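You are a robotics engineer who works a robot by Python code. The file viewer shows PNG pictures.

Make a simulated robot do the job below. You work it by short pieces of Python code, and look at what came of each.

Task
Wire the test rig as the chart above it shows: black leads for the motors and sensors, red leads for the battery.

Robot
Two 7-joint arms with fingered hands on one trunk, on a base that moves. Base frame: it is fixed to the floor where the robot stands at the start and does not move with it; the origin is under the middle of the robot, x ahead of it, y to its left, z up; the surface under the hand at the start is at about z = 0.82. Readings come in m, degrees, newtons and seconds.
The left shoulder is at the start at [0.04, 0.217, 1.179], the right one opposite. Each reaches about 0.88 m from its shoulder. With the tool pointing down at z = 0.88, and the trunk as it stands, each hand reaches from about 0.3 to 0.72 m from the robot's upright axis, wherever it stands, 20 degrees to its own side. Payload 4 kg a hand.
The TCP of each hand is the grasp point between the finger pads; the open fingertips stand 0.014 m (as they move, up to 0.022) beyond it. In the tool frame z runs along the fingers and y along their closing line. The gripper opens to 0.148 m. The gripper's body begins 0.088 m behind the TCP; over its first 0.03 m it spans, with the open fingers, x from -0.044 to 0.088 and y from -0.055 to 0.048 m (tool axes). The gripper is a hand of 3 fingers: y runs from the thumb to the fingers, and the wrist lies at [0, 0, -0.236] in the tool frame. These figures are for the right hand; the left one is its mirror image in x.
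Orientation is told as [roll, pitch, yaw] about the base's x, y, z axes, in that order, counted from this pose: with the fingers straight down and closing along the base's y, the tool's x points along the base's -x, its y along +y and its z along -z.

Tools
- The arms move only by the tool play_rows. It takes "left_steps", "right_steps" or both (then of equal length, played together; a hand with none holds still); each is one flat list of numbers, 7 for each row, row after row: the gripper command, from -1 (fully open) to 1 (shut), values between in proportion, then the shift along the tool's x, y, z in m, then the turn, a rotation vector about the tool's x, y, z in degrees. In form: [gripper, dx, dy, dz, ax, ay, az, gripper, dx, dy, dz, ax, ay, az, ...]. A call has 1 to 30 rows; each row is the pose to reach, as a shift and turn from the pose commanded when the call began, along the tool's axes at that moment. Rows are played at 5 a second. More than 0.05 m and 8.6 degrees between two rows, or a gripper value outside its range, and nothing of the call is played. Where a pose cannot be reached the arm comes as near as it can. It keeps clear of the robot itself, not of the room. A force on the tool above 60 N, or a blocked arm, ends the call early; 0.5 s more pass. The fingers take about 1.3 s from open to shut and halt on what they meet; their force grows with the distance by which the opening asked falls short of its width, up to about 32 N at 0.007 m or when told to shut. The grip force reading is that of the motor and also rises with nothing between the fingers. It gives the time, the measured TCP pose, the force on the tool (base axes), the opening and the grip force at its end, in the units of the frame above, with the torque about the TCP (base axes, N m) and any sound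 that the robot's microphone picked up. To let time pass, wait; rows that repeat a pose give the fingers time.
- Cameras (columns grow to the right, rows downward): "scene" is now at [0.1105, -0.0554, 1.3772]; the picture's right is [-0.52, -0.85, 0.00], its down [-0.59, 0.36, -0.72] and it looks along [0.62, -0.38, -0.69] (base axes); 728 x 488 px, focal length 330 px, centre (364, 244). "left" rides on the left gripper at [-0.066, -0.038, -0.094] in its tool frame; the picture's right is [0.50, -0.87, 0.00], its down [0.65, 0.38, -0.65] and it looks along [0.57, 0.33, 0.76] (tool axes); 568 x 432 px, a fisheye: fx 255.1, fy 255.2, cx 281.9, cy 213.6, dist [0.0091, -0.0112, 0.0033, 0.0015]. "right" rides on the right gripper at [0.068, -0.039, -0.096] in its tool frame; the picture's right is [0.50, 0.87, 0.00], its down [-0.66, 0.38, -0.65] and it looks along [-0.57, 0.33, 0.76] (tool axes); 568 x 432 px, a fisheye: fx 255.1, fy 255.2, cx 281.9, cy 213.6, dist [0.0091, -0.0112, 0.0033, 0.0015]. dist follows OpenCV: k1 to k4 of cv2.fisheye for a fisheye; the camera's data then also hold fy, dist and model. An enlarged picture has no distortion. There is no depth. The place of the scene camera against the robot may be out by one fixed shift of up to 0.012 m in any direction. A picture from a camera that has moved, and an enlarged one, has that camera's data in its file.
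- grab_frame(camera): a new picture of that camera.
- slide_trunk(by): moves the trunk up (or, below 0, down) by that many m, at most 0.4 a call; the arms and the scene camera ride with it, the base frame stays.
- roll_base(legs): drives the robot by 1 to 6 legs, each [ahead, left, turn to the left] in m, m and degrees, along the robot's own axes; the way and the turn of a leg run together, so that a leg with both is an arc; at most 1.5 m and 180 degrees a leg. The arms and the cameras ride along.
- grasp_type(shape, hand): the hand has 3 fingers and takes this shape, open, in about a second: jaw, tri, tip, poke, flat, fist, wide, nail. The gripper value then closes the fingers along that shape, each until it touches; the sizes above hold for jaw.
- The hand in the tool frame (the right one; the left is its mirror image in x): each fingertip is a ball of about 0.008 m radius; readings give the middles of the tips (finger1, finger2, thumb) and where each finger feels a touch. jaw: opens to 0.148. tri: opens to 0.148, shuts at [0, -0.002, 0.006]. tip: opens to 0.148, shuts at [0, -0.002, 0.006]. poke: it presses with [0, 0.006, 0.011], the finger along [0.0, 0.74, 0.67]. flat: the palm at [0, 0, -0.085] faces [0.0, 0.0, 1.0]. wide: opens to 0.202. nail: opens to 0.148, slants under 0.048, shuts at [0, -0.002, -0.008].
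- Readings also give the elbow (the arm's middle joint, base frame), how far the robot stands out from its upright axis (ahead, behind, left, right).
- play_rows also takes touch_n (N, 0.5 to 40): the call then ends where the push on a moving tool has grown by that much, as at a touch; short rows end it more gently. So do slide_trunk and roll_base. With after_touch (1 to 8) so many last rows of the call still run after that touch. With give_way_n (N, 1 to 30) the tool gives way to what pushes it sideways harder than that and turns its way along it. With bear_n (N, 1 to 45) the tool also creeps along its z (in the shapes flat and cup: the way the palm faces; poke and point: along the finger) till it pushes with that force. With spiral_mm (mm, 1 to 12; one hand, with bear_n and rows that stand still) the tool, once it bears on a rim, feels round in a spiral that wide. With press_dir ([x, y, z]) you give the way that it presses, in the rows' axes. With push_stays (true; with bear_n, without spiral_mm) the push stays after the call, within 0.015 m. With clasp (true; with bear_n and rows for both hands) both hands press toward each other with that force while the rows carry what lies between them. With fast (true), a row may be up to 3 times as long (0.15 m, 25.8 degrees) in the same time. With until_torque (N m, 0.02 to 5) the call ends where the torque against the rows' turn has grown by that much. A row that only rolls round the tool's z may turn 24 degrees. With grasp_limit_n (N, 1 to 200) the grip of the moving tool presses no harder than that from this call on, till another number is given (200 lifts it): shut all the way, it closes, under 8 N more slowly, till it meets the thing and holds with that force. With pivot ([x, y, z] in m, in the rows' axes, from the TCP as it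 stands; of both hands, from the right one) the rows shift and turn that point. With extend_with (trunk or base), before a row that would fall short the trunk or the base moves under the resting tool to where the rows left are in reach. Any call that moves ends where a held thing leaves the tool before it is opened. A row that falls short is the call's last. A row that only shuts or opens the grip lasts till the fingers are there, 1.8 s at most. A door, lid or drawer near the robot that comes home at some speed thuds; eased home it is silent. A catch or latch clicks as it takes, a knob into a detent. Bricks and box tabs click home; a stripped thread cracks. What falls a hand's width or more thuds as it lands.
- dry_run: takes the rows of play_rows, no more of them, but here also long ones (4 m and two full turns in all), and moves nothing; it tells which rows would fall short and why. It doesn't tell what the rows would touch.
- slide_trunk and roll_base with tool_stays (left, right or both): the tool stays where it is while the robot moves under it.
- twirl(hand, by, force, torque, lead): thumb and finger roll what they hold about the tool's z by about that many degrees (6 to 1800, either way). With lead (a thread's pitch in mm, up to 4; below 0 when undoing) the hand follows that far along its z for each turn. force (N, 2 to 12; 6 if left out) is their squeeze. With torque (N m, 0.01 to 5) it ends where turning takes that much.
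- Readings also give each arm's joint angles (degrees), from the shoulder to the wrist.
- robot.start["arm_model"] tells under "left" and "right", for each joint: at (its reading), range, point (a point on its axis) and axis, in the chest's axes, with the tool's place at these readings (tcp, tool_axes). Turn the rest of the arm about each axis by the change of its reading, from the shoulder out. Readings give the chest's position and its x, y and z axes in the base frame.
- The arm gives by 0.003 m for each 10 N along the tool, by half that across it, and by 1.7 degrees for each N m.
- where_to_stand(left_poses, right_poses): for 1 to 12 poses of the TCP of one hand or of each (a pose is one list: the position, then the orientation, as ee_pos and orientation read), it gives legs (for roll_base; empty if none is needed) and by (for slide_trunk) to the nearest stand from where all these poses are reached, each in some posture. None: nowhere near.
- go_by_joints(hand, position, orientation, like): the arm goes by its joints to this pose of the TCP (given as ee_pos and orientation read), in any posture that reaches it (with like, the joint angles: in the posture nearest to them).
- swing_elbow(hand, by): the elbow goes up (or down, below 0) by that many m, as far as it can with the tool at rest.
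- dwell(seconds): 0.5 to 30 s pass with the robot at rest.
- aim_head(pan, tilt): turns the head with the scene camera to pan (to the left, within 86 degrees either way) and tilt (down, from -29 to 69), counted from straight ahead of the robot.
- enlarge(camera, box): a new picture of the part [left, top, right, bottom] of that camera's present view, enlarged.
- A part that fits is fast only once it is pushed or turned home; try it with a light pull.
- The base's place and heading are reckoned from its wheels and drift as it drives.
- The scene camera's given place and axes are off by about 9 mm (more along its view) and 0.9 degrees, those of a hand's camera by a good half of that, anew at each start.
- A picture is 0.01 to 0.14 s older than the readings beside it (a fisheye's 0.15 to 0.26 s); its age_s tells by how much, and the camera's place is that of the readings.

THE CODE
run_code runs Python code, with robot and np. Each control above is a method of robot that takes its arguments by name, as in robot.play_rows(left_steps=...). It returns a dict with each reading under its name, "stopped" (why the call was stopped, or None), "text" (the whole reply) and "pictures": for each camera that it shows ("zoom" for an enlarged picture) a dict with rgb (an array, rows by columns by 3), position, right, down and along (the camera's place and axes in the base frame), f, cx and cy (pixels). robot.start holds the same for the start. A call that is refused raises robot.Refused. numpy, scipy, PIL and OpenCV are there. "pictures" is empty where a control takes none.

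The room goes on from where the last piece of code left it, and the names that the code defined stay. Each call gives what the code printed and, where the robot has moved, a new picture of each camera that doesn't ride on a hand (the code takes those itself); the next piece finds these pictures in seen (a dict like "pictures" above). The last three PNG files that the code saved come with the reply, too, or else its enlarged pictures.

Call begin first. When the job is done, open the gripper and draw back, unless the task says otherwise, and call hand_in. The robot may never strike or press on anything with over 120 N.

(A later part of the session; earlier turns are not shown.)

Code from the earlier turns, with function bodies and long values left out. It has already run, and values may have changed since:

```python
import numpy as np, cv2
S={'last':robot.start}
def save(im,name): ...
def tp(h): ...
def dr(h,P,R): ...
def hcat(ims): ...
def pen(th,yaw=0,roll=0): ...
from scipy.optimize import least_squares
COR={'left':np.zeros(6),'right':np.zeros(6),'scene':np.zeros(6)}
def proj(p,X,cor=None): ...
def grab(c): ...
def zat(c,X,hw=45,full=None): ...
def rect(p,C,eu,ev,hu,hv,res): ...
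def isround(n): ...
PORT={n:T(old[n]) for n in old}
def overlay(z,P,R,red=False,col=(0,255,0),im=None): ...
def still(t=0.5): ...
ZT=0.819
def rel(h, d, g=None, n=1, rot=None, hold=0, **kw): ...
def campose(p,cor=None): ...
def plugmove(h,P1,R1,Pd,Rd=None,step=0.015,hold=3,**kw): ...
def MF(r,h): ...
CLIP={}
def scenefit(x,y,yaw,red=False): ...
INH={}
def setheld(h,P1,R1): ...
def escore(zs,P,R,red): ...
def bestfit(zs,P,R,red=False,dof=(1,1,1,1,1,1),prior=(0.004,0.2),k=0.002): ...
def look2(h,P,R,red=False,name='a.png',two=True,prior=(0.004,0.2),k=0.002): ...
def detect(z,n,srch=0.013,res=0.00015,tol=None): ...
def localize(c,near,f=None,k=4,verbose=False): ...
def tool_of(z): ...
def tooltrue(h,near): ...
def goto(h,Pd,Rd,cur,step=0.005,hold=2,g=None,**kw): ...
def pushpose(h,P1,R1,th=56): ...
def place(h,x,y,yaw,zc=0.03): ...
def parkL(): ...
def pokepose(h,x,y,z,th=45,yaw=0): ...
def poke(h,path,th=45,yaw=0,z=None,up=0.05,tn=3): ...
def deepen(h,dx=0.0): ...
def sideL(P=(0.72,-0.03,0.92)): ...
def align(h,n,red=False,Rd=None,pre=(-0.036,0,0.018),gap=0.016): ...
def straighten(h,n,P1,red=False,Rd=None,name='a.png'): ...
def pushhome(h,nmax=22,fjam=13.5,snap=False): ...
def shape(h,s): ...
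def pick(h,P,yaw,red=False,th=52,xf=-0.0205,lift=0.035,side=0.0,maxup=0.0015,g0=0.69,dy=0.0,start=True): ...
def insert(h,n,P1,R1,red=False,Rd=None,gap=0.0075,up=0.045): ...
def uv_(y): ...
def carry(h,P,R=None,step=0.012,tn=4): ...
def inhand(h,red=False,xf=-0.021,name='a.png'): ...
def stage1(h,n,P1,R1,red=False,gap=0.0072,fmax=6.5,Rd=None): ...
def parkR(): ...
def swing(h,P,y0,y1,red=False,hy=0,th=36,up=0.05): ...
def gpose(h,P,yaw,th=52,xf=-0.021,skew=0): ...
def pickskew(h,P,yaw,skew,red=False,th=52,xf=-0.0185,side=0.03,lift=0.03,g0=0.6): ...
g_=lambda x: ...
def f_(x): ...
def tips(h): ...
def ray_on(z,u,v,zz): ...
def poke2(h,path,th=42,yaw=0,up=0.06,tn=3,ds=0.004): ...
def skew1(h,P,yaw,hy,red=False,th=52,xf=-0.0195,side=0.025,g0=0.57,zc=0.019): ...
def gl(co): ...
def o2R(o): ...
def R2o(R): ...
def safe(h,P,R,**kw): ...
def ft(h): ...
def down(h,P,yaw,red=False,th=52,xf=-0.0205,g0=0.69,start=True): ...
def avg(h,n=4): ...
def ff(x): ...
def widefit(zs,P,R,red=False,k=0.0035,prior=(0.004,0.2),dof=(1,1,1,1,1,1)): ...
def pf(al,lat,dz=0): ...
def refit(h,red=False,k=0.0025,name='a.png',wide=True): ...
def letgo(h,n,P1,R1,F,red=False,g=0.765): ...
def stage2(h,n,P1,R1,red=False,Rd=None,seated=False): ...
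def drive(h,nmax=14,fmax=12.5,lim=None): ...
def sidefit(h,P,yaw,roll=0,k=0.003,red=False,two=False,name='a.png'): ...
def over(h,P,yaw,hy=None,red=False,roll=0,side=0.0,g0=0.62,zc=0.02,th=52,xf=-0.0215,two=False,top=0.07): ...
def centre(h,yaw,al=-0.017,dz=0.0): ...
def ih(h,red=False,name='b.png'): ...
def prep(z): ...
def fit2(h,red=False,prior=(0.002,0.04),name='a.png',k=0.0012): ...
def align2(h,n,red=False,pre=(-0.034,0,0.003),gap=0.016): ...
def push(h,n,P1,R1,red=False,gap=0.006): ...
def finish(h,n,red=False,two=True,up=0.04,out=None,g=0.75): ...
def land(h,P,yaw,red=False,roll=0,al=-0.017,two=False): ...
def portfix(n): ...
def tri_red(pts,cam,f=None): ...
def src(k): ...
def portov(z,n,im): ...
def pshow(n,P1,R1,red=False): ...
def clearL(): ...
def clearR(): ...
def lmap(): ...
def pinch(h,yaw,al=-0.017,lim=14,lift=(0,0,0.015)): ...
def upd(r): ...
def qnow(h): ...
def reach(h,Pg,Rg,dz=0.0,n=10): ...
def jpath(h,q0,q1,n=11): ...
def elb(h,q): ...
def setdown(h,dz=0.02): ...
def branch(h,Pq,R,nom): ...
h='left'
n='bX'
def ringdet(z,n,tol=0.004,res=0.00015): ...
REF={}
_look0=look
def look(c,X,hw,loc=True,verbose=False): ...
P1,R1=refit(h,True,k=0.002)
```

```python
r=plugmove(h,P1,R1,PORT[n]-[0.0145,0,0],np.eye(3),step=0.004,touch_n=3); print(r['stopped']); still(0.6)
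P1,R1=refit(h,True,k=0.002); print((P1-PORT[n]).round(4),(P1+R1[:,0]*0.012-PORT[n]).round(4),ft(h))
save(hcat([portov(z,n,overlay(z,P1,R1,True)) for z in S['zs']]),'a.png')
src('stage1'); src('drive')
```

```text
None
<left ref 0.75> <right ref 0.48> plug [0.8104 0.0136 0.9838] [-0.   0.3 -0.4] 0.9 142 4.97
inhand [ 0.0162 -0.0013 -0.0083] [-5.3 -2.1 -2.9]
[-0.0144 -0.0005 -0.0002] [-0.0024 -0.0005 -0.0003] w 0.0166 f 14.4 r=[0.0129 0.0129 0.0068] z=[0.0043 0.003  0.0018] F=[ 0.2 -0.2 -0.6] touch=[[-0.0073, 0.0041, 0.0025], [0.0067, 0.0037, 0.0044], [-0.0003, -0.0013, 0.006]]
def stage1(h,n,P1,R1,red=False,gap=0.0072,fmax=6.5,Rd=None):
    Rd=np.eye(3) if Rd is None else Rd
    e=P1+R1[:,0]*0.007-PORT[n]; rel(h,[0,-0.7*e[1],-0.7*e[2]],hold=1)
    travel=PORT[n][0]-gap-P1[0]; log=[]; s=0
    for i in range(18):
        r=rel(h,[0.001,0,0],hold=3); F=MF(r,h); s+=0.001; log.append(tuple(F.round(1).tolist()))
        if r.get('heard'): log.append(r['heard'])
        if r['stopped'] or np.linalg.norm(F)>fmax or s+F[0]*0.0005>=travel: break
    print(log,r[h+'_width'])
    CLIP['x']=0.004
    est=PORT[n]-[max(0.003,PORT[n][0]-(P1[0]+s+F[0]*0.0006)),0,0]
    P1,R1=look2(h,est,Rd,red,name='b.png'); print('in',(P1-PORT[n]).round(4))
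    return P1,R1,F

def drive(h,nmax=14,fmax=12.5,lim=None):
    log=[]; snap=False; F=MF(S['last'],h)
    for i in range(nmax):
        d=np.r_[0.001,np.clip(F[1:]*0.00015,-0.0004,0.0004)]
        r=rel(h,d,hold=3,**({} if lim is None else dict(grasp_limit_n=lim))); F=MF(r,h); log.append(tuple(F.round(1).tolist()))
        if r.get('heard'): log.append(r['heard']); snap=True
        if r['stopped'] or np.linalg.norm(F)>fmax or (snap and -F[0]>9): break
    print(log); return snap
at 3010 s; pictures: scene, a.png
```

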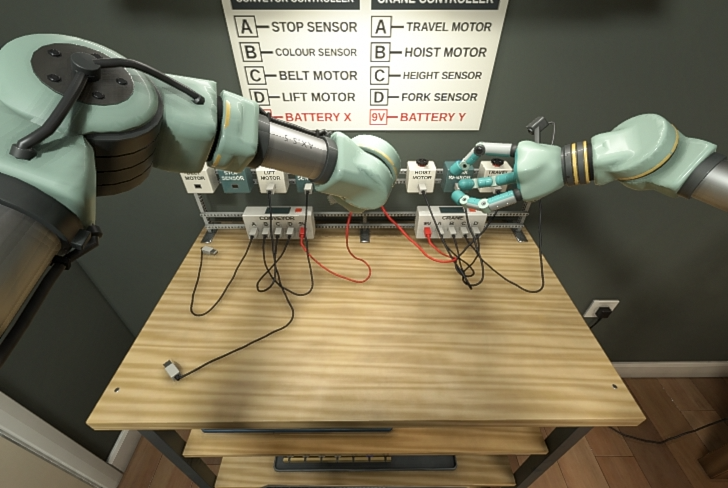

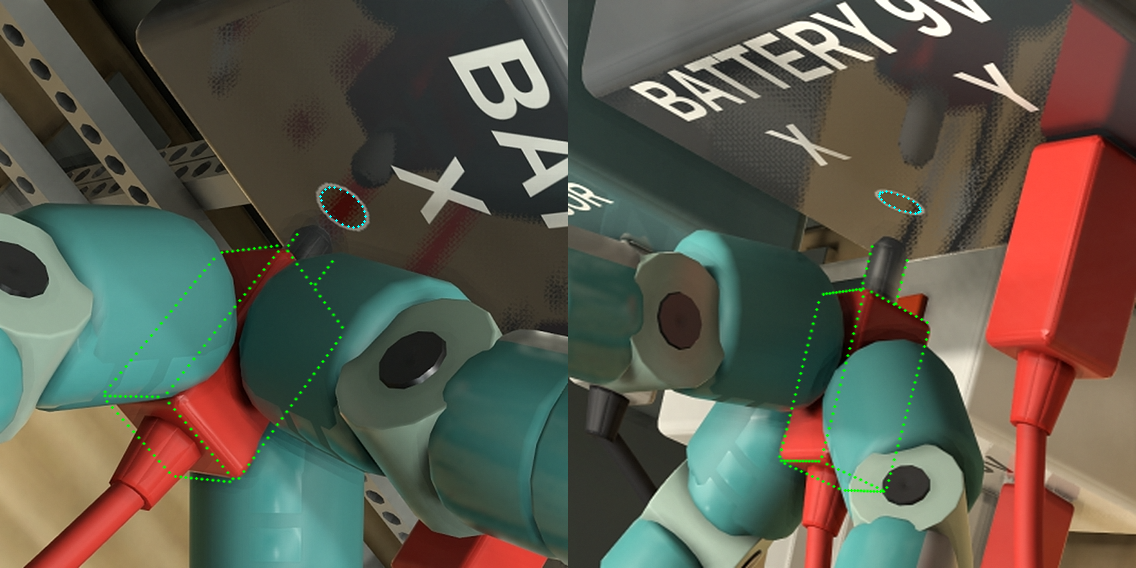

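```python
REF['hold']=True
snap,P1,R1=push(h,n,P1,R1,True,gap=0.005)
```

```text
[(-0.2, -0.0, 0.1), (-0.2, -0.2, -0.4), (0.1, -0.1, 0.3), (0.1, 0.5, -0.2), (0.1, 0.1, -0.1), (-0.7, 0.2, -0.3), (-1.0, -0.6, 0.1), (-2.0, -0.2, -0.4), (-2.7, -0.3, 0.5), (-3.3, -0.2, 0.0), (-4.2, -0.6, 0.2), (-5.3, -0.0, 0.6), (-5.8, -0.2, 0.7)] 0.0169
<left ref 0.26> <right ref 0.29> plug [0.8193 0.0114 0.9846] [-0.1  3.5 -3.5] 0.92 149 5.24
in [-0.0055 -0.0027  0.0006]
Traceback (most recent call last):
  File "code303", line 2, in <module>
    snap,P1,R1=push(h,n,P1,R1,True,gap=0.005)
               ~~~~^^^^^^^^^^^^^^^^^^^^^^^^^^
  File "code174", line 3, in push
    if PORT[n][0]-P1[0]>0.0085 or np.linalg.norm((P1-PORT[n])[1:])>0.0022: raise RuntimeError('not in')
                                                                           ^^^^^^^^^^^^^^^^^^^^^^^^^^^^
RuntimeError: not in
at 3024 s; pictures: scene, b.png
```

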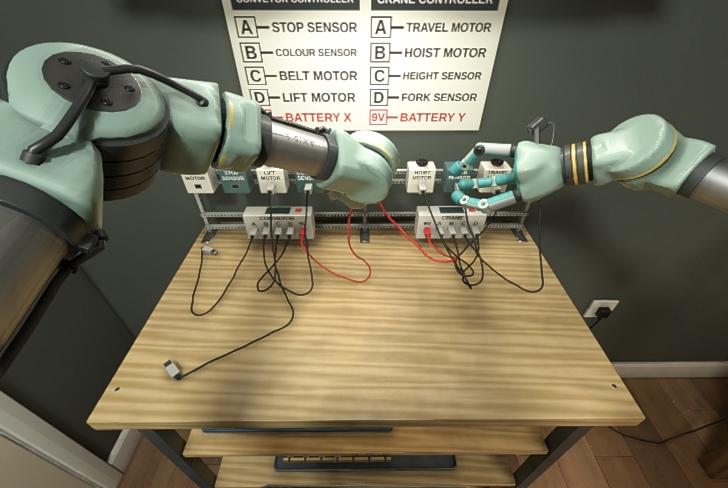

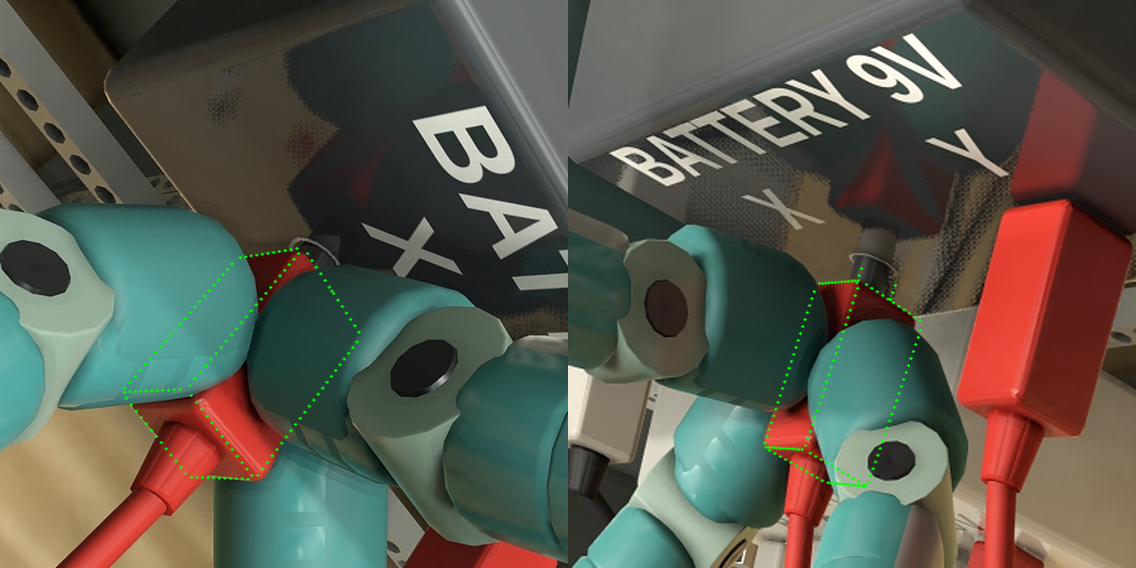

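```python
zr=look('right',PORT[n]-[0.003,0,0],16); zl=look('left',PORT[n]-[0.003,0,0],25)
save(hcat([zl['rgb'],zr['rgb']]),'a.png'); print(ft(h)); 
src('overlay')
```

```text
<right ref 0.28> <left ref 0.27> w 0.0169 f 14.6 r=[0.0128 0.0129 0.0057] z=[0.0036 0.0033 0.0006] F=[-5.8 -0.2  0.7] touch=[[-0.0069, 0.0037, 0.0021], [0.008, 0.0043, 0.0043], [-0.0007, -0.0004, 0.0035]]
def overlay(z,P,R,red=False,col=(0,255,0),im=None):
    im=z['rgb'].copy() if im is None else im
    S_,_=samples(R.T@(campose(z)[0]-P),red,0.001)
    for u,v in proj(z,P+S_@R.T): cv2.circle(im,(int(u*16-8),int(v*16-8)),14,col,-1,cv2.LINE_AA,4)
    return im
at 3024 s; pictures: a.png
```

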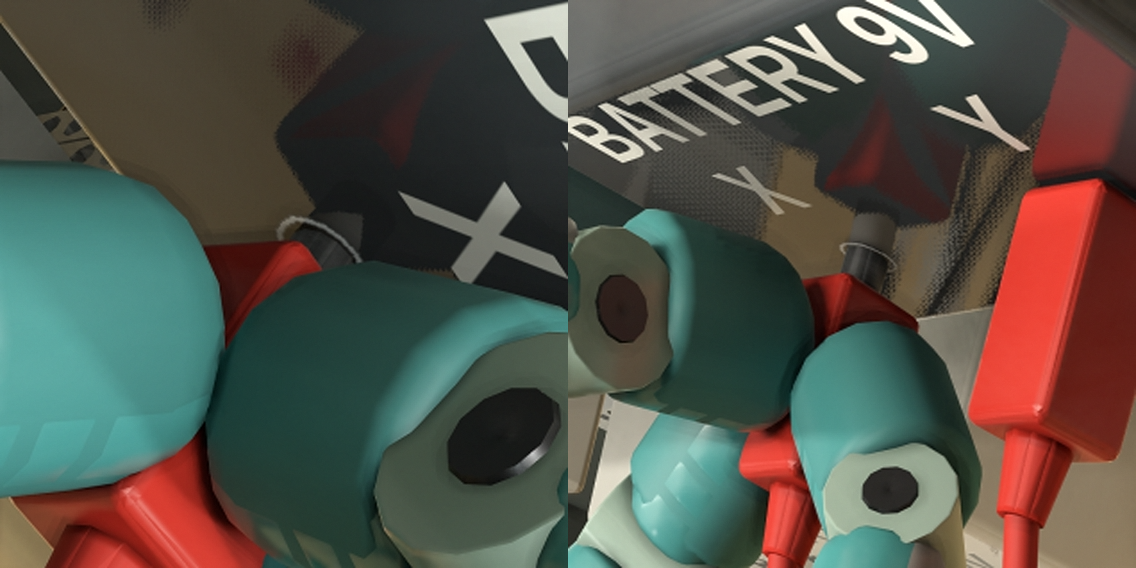

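```python
snap=drive(h,11,lim=24); print(ft(h))
zr=look('right',PORT[n]-[0.003,0,0],16); zl=look('left',PORT[n]-[0.003,0,0],35)
save(hcat([zl['rgb'],zr['rgb']]),'a.png')
```

```text
[heard snap ]
[(-6.3, -0.8, 0.2), (-7.6, -1.0, 0.6), (-8.1, -0.8, 0.9), (-9.5, -0.4, 0.6), (-9.6, -0.4, 0.3), (-8.4, -0.4, 0.6), 'snap', (-7.4, -0.7, 0.6), (-10.2, -0.2, 0.3)]
w 0.0167 f 24.1 r=[0.0117 0.0127 0.0046] z=[ 0.004   0.0031 -0.0005] F=[-10.2  -0.2   0.3] touch=[[-0.0078, 0.0058, 0.0029], [0.0071, 0.0047, 0.0044], [-0.0003, 0.0007, 0.0032]]
<right ref 0.17> <left ref 0.07>
at 3032 s; pictures: scene, a.png
```

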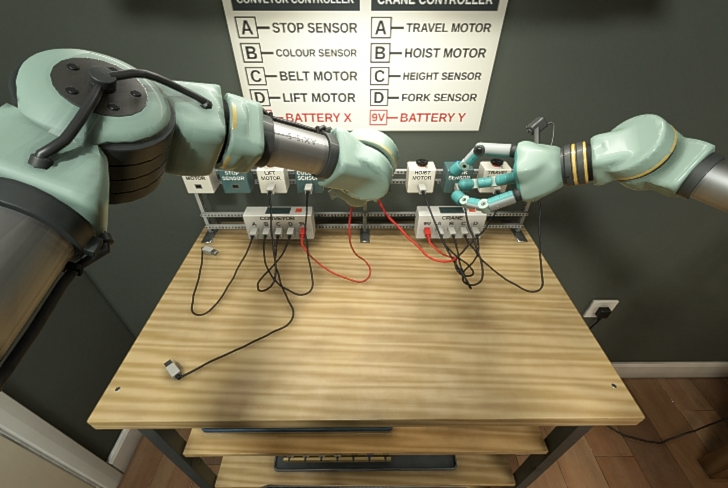

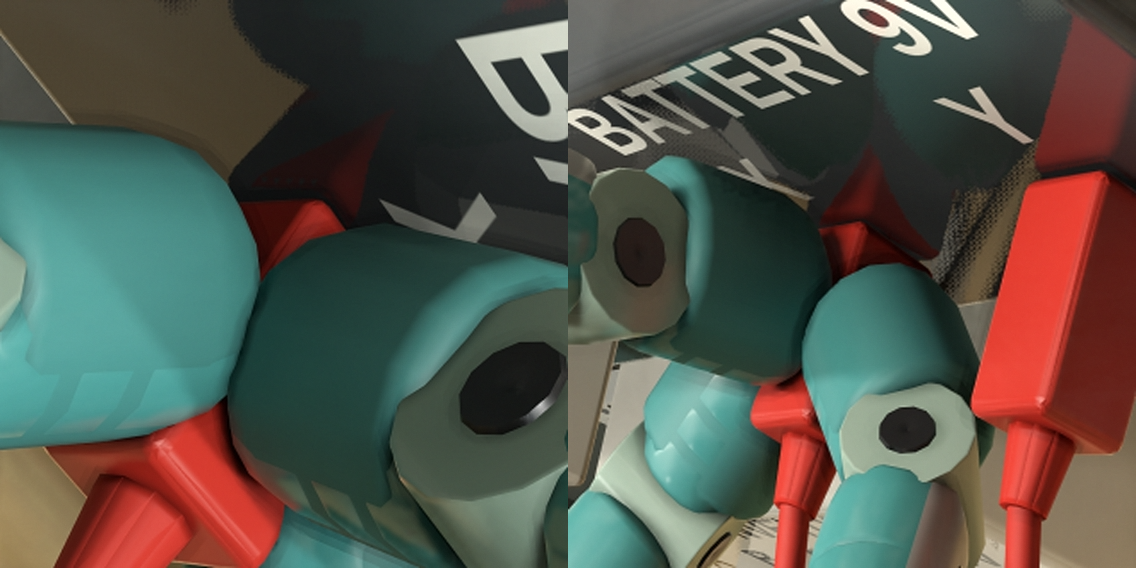

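```python
finish(h,n,True)
r=rel(h,[-0.05,0,0.03],n=4,touch_n=3); print(r['stopped'],MF(r,h).round(1))
zr=look('right',(PORT['bX']+PORT['bY'])/2-[0.01,0,0],45); zl=look('left',(PORT['bX']+PORT['bY'])/2-[0.01,0,0],55)
save(hcat([zl['rgb'],zr['rgb']]),'a.png')
```

```text
pull [-9.5, -6.7, -4.9, -3.4, -0.6, 0.7, 3.0]
open [1.5 0.1 0.7] None
[ 0.2 -0.   0.1]
<left ref 0.12> <right ref 0.09> plug [0.8243 0.0143 0.9852] [ 5.4  0.5 -3.4] 0.93 246 5.42
bX gap [-0.0005  0.0002  0.0012]
None [0.4 0.4 0.3]
<right ref 0.07> <left ref 0.14>
at 3044 s; pictures: scene, b.png, a.png
```

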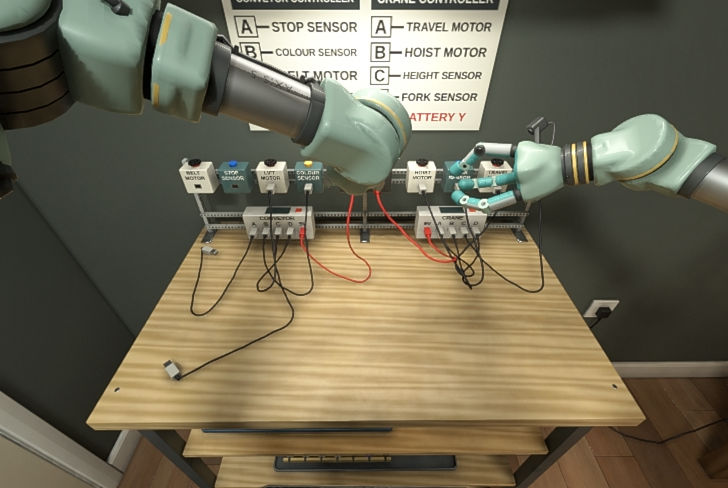

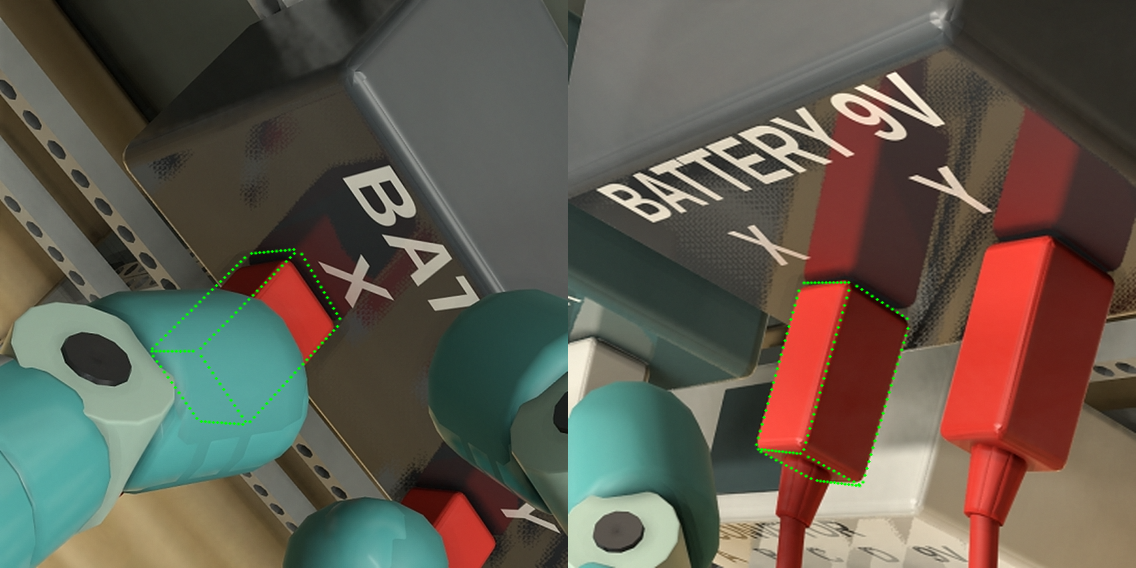

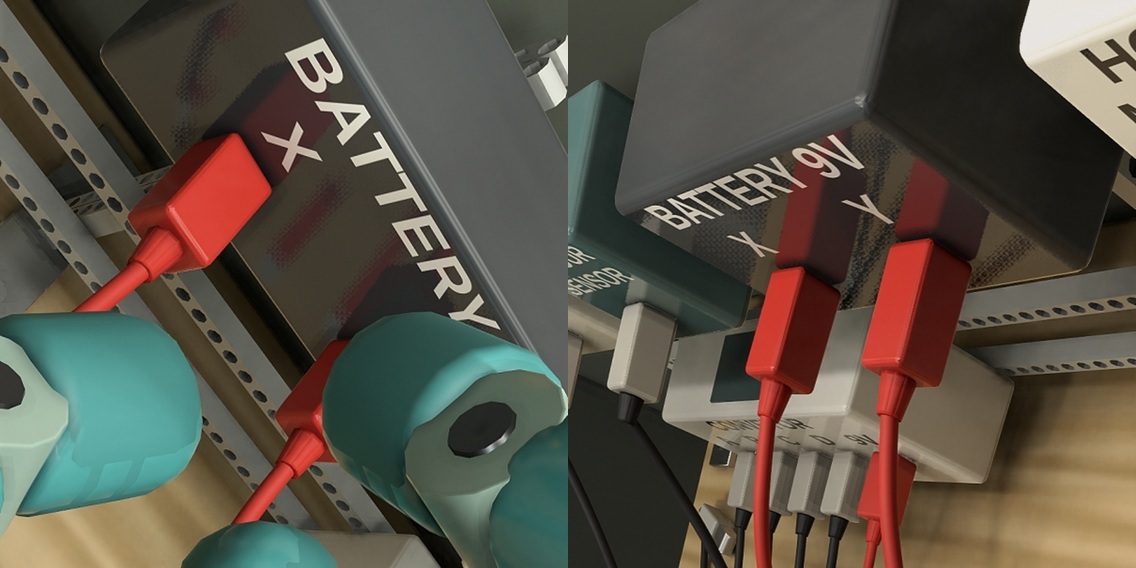

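```python
REF.clear(); CLIP.clear()
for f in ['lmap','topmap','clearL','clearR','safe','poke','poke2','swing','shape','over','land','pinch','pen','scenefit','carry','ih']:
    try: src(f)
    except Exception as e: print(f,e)
print(tp('left'),tp('right')); print(qnow('left'),qnow('right'))
```

```text
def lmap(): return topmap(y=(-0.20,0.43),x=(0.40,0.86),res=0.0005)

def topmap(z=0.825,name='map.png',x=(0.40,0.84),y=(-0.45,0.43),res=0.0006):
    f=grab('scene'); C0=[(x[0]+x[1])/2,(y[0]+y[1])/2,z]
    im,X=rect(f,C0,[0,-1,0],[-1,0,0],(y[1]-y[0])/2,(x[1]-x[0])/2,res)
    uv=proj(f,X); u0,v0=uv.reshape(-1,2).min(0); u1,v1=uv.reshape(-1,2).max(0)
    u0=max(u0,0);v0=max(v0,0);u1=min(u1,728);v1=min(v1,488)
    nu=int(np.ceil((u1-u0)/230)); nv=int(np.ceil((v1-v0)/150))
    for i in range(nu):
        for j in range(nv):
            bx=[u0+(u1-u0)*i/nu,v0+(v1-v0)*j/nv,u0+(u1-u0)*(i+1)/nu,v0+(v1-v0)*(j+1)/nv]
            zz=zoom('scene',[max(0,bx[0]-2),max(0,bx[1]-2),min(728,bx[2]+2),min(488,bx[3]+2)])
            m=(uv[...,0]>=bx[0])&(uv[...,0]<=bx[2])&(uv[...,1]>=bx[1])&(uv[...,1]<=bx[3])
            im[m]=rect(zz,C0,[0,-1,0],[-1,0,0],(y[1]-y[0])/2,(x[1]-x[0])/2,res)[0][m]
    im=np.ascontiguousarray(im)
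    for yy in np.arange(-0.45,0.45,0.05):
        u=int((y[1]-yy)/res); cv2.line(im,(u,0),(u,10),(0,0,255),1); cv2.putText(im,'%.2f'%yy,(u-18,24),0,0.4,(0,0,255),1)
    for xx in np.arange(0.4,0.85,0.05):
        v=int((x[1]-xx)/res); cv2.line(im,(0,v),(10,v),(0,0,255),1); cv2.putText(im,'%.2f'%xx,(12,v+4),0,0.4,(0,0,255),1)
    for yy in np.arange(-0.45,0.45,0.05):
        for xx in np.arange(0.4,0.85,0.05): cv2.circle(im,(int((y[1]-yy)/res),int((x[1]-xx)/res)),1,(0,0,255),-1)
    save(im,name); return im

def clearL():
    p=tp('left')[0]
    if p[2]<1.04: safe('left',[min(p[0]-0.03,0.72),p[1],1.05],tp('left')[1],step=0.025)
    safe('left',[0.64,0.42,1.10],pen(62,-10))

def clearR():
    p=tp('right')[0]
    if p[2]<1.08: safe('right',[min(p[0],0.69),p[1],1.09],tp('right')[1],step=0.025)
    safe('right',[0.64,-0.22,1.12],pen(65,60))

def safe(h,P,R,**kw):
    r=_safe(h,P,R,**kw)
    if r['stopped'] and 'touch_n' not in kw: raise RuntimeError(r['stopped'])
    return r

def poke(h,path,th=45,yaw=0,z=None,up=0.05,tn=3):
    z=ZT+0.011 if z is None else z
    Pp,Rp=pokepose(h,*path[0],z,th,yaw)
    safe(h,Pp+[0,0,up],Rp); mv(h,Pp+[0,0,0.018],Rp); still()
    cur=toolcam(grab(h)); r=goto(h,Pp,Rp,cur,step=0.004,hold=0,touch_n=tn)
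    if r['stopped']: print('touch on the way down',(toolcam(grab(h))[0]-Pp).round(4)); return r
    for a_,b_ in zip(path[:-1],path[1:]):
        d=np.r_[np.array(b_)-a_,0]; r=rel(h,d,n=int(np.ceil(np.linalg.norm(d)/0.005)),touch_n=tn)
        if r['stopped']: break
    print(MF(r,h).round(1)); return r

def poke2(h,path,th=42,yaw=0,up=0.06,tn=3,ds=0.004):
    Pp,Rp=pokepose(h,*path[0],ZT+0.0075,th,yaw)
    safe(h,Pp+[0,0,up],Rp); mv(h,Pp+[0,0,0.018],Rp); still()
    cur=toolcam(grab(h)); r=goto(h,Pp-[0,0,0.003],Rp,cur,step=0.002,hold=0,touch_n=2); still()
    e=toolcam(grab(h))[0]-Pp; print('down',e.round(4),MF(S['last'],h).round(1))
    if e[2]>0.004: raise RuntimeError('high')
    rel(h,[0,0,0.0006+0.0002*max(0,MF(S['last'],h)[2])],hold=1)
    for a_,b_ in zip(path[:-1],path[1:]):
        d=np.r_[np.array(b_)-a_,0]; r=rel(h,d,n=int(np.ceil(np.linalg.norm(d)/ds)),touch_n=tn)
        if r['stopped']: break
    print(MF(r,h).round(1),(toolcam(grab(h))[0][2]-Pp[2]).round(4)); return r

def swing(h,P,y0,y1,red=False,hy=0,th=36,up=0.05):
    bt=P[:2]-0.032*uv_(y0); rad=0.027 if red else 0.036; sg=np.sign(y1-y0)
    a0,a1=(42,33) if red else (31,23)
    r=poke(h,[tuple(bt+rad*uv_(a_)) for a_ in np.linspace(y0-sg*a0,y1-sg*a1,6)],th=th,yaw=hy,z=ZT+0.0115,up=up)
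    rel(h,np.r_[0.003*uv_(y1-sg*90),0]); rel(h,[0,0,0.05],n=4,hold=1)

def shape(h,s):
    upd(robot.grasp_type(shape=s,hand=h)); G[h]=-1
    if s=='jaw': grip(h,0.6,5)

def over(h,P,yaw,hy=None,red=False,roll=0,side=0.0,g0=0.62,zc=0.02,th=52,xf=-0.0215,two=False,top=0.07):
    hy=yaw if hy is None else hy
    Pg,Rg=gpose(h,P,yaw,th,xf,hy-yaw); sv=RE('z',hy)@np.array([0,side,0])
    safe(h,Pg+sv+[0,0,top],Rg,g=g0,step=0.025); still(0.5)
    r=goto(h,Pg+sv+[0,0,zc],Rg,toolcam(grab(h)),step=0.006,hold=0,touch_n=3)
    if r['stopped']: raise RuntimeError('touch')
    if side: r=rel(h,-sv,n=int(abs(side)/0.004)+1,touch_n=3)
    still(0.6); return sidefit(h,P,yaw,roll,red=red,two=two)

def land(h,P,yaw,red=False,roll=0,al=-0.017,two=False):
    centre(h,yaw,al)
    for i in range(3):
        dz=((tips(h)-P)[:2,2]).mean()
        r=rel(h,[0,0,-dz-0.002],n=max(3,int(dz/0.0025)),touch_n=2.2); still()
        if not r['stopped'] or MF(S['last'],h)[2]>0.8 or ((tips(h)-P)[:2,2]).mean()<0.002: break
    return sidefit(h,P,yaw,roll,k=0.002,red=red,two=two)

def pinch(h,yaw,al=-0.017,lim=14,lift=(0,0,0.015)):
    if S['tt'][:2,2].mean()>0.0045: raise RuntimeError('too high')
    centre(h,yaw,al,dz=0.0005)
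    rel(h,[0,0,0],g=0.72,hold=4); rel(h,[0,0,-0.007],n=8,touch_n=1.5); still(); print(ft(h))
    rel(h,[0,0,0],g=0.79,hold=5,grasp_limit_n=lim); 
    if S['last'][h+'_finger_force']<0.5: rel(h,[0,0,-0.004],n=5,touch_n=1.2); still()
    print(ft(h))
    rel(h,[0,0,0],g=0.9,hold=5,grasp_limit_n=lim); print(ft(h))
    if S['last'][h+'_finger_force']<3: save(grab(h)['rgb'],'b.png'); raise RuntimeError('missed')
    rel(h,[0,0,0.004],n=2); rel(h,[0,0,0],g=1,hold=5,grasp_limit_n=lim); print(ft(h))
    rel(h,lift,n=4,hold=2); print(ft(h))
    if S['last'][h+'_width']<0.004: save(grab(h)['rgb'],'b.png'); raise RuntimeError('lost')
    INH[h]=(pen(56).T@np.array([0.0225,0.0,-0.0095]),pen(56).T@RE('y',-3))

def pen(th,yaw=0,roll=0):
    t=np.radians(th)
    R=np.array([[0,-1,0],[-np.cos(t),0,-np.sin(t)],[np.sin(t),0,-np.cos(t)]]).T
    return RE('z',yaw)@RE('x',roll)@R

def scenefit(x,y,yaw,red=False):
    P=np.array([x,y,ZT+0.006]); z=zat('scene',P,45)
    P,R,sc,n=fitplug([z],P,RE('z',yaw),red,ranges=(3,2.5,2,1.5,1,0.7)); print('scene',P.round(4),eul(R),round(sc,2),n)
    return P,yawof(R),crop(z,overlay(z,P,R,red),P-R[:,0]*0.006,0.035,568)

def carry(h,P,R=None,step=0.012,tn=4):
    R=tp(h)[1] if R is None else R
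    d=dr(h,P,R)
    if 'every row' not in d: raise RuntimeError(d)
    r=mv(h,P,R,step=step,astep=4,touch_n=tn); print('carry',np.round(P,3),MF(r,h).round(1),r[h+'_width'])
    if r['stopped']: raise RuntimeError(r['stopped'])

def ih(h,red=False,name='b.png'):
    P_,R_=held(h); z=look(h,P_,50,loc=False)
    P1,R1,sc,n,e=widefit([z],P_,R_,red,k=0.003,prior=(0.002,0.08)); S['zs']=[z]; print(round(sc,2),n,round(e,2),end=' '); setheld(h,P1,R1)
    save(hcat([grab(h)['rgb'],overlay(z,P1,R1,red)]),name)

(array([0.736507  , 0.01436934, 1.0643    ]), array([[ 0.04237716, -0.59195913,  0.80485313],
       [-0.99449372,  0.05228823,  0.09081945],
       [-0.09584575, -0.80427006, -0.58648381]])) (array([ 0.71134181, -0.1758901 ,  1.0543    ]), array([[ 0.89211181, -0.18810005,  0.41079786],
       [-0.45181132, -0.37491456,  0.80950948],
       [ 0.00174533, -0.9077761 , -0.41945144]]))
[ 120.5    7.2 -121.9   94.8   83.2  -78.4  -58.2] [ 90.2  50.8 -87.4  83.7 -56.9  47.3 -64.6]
at 3044 s; pictures: none, as the robot has not moved
```

```python
safe('left',[0.66,0.10,1.10],pen(58,-5),step=0.025); clearL(); print(qnow('left'))
lmap();
```

```text
[ 131.8   84.  -122.3  115.2   80.   -46.3 -134. ]
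at 3049 s; pictures: scene, map.png
```

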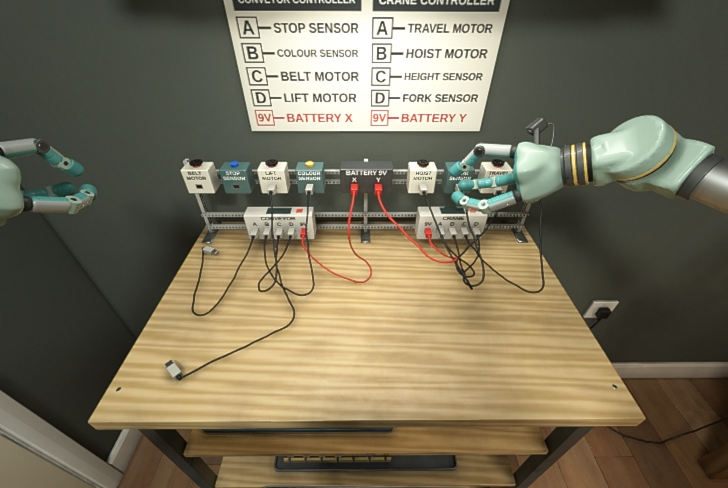

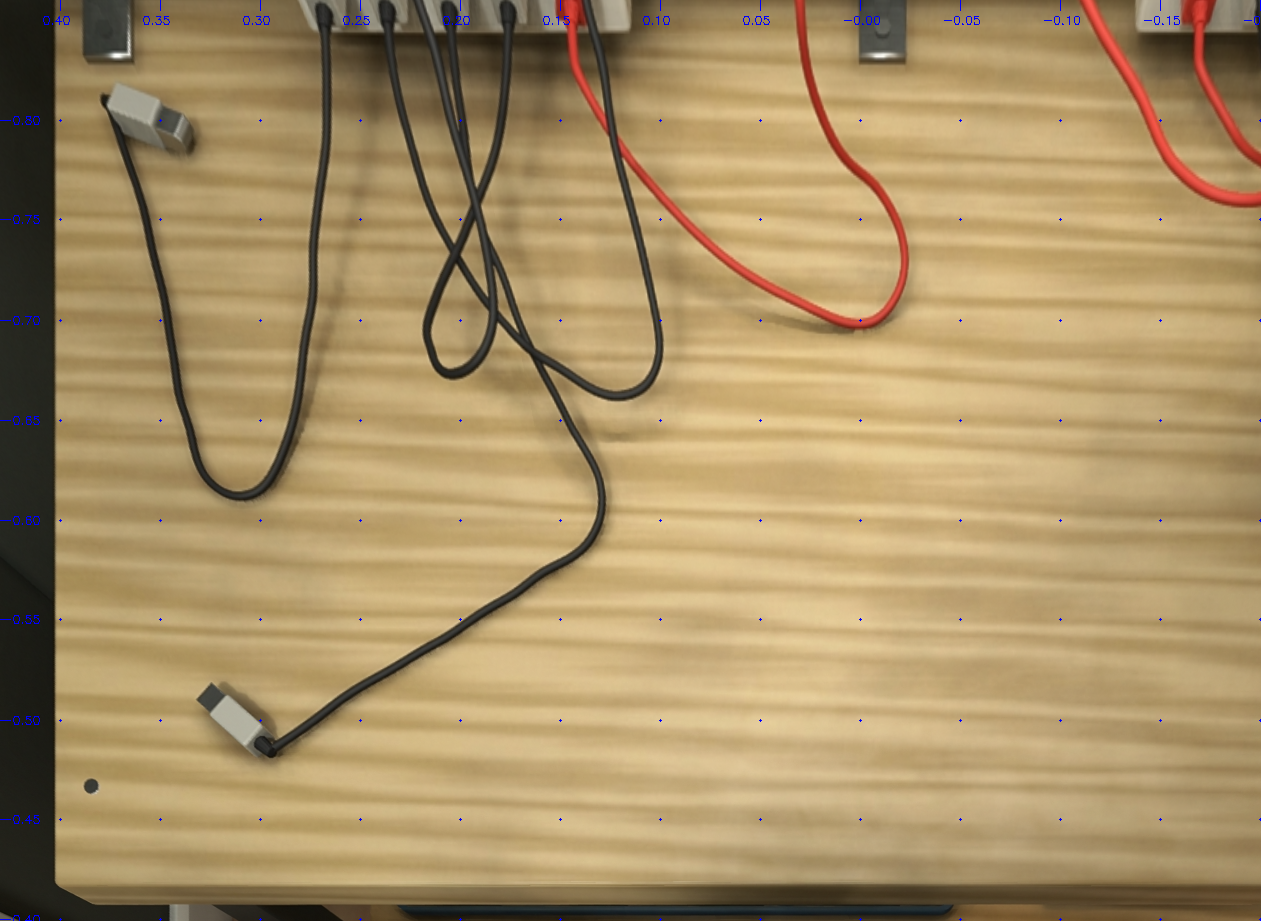

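```python
za=zat('scene',np.array([0.80,0.355,0.826]),22); zb=zat('scene',np.array([0.50,0.31,0.826]),30)
zl=look('left',np.array([0.80,0.355,0.826]),30,loc=False)
save(hcat([za['rgb'],zb['rgb']]),'a.png')
if zl is not None: save(zl['rgb'],'b.png')
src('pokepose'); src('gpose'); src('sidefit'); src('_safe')
```

```text
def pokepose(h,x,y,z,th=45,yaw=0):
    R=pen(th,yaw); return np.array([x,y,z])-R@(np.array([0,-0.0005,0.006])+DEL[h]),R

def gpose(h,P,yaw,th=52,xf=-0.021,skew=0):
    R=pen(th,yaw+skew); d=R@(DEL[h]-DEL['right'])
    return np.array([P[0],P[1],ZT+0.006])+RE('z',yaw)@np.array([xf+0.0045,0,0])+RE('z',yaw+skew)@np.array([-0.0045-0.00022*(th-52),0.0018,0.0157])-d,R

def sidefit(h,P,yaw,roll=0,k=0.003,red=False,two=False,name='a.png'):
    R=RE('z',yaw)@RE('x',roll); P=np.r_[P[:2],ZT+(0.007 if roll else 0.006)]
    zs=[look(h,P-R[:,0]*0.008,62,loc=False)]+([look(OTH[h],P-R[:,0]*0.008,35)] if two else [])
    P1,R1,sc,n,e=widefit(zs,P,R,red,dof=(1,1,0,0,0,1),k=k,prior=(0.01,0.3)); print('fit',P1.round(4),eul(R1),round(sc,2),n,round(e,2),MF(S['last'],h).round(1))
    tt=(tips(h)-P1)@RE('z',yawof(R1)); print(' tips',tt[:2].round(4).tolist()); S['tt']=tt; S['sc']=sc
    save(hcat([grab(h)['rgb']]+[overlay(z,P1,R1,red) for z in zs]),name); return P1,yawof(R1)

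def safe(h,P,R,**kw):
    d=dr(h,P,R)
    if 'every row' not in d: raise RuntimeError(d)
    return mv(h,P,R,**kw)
at 3049 s; pictures: a.png, b.png
```

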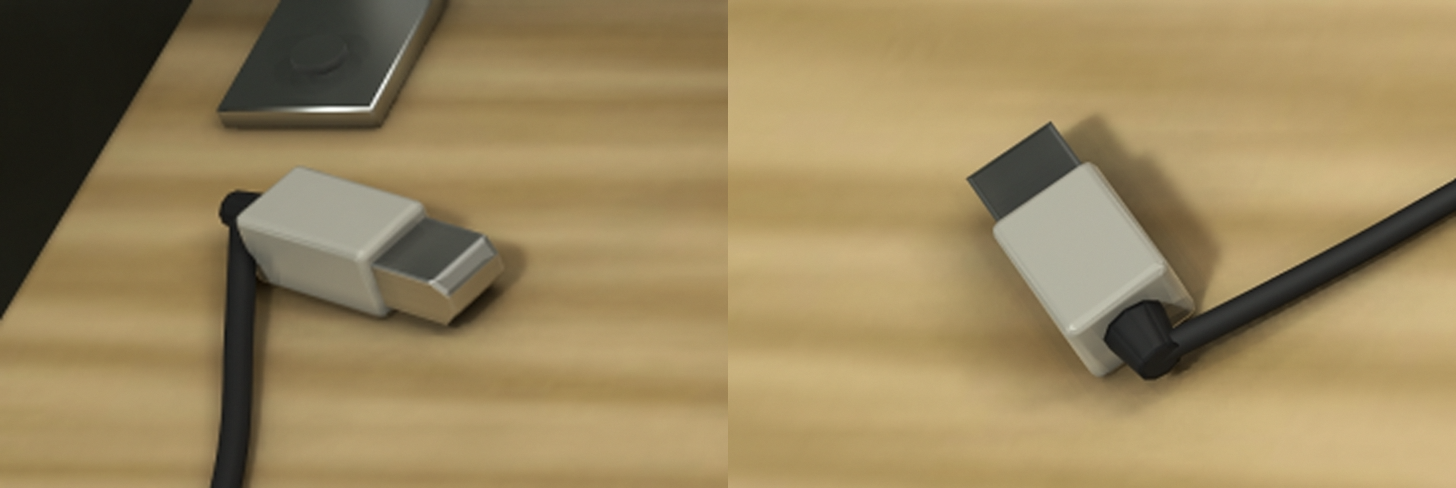

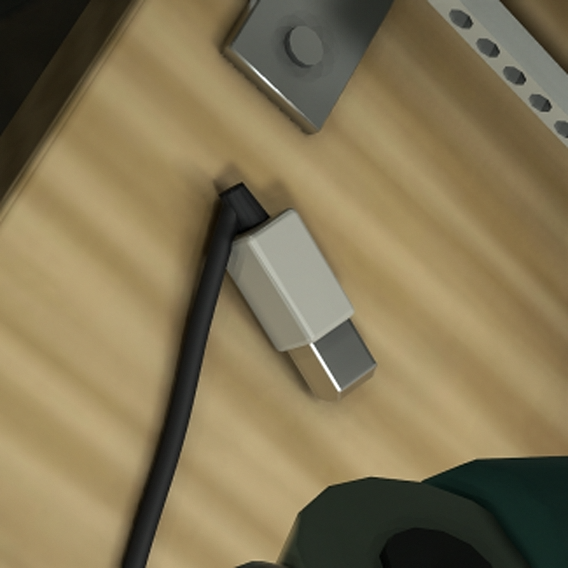

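```python
h='left'
shape(h,'poke')
Pp,Rp=pokepose(h,0.64,0.312,ZT+0.0075,42,0)
print(dr(h,Pp+[0,0,0.06],Rp))
safe(h,Pp+[0,0,0.12],Rp,step=0.025); still(0.5); print(qnow(h))
save(grab(h)['rgb'],'a.png')
```

```text
every row is in reach
left fingertips at the last pose, as now bent (base frame): [[0.683, 0.089, 0.911], [0.671, 0.06, 0.911], [0.702, 0.066, 0.888]]
[ 115.2   61.5 -125.1  122.9   67.9  -66.1  -84.2]
at 3053 s; pictures: scene, a.png
```

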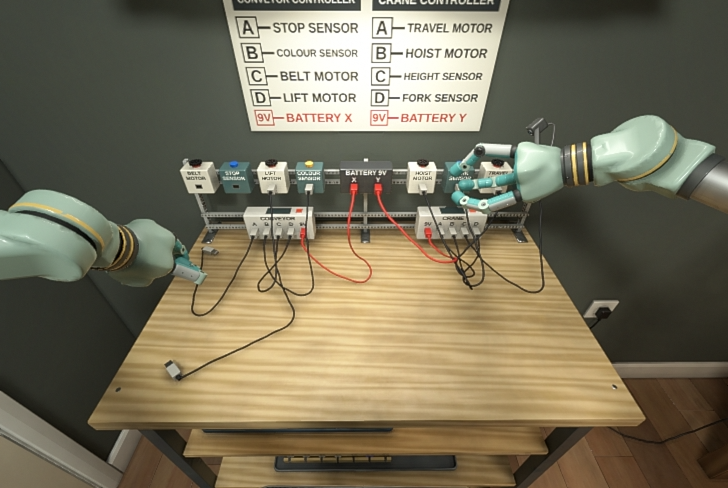

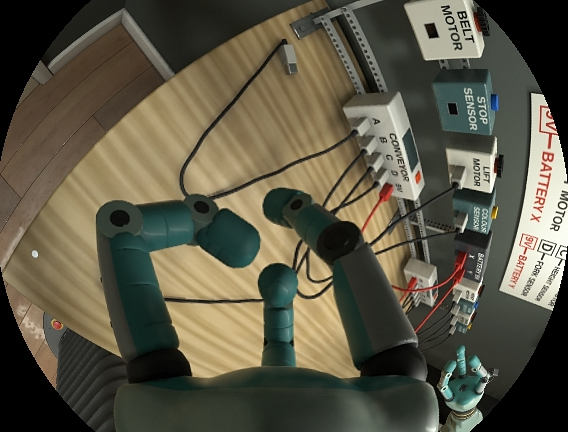

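```python
r=poke2(h,[(0.64,0.310),(0.572,0.305)],th=42,yaw=0,ds=0.004)
print(r['stopped']); still(0.5); save(grab(h)['rgb'],'a.png')
```

```text
STOP stopped in row 10 (left hand): the force on the tool changed by as much as was asked; the commanded pose now lies on the row's line, as far along as the tool got
down [-0.0002  0.0002 -0.0016] [ 0.1 -0.5  0.3]
STOP stopped in row 10 (left hand): the force on the tool changed by as much as was asked; the commanded pose now lies on the row's line, as far along as the tool got
[ 2.7 -0.9  2.1] 0.0004
stopped in row 10 (left hand): the force on the tool changed by as much as was asked; the commanded pose now lies on the row's line, as far along as the tool got
at 3062 s; pictures: scene, a.png
```

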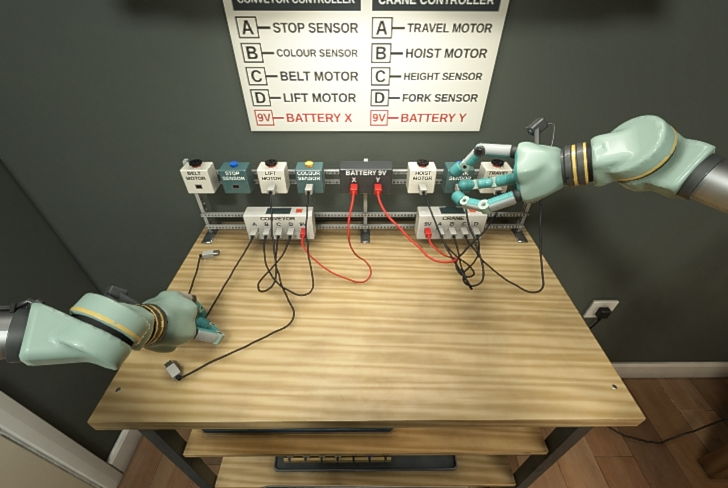

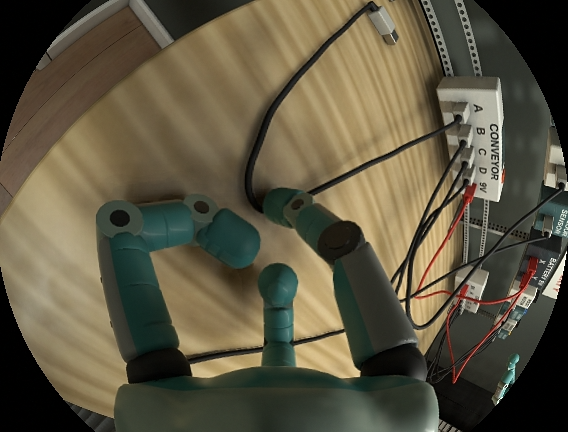

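```python
r=rel(h,[0.012,0,0.001],n=4); print(MF(r,h).round(1))
r=rel(h,[0,0,0.06],n=5,hold=1); print(MF(r,h).round(1))
safe(h,[0.62,0.42,1.0],pen(50,-10),step=0.025); still(0.5)
lmap(); 
P,yaw,im=scenefit(0.79,0.345,-95); save(im,'a.png')
```

```text
[0.8 0.8 0.2]
[-0.7  0.3  1.1]
scene [0.7934 0.3451 0.825 ] [  0.    0.  -90.7] 0.8 293
at 3068 s; pictures: scene, map.png, a.png
```

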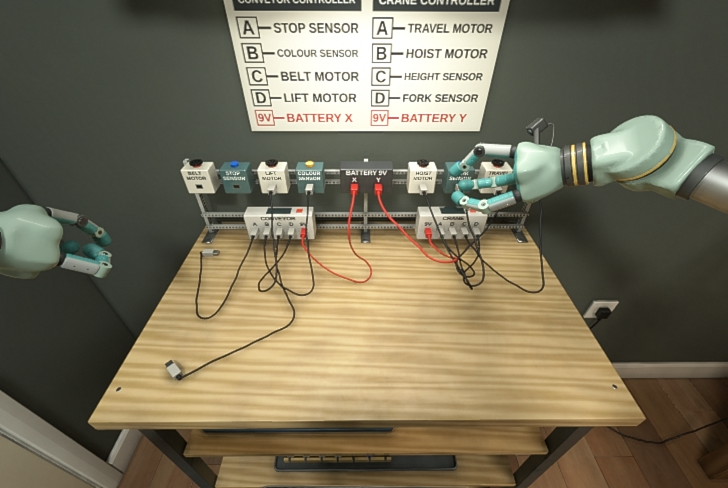

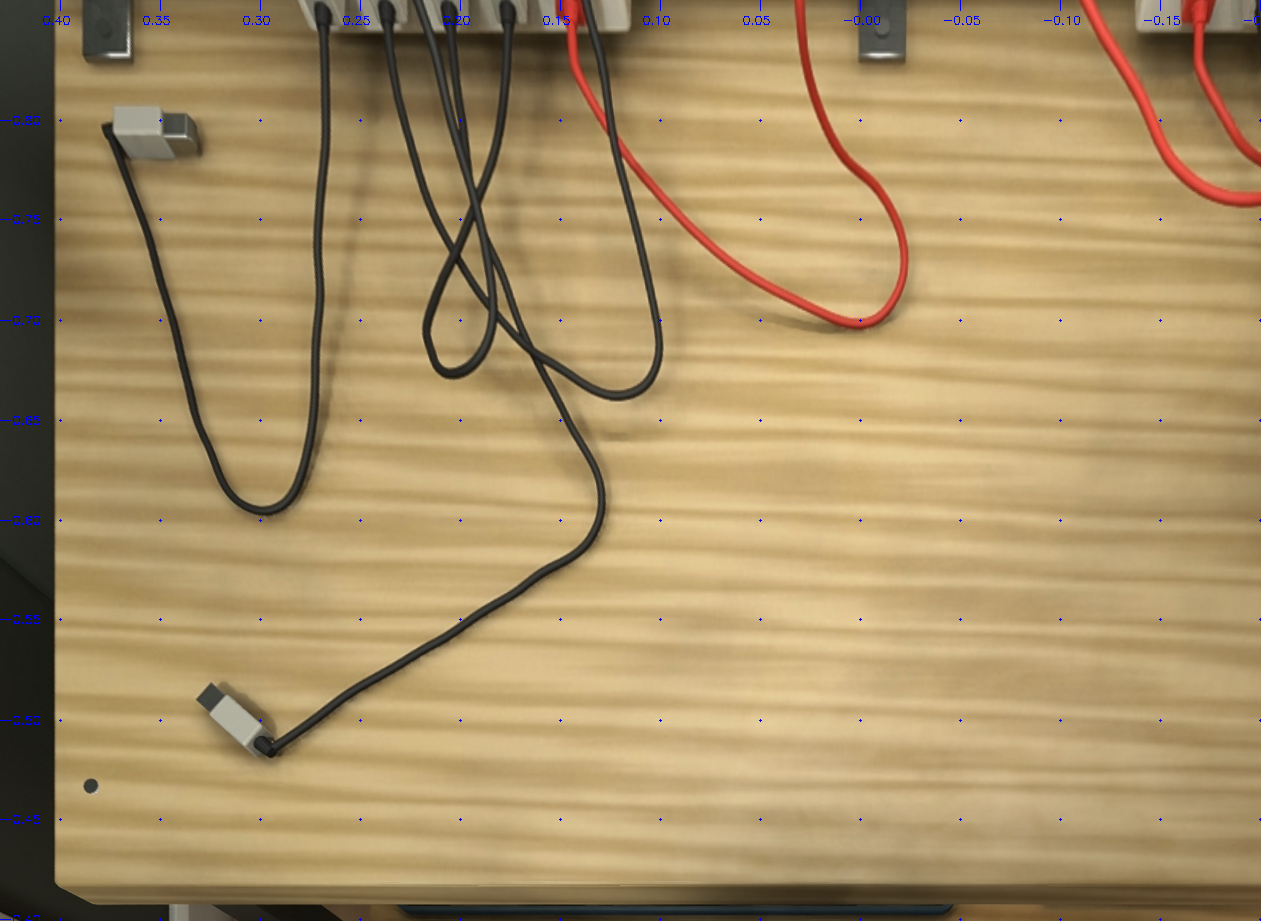

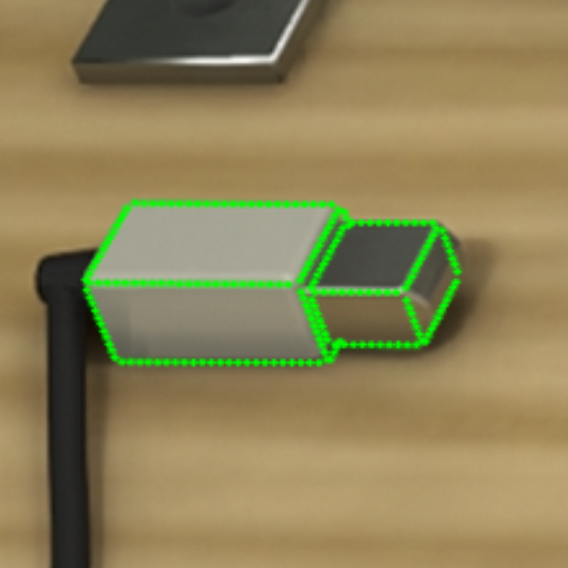

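```python
Pp,Rp=pokepose(h,0.8135,0.364,ZT+0.0105,48,-5)
safe(h,[0.72,0.364,0.92],Rp,step=0.025)
carry(h,Pp+[0,0,0.03],Rp,step=0.008,tn=3); still(0.6)
print(tips(h).round(4))
P1,y1=sidefit(h,P,yaw)
```

```text
carry [0.807 0.364 0.865] [-0.3  0.2  0.1] 0.0
[[0.7833 0.3842 0.88  ]
 [0.7801 0.3528 0.8798]
 [0.8156 0.3668 0.8603]]
fit [0.794  0.3481 0.825 ] [  0.    0.  -91.3] 1.0 6 5.75 [0.1 0.1 0.1]
 tips [[-0.0359, -0.0116, 0.055], [-0.0044, -0.014, 0.0548]]
at 3075 s; pictures: scene, a.png
```

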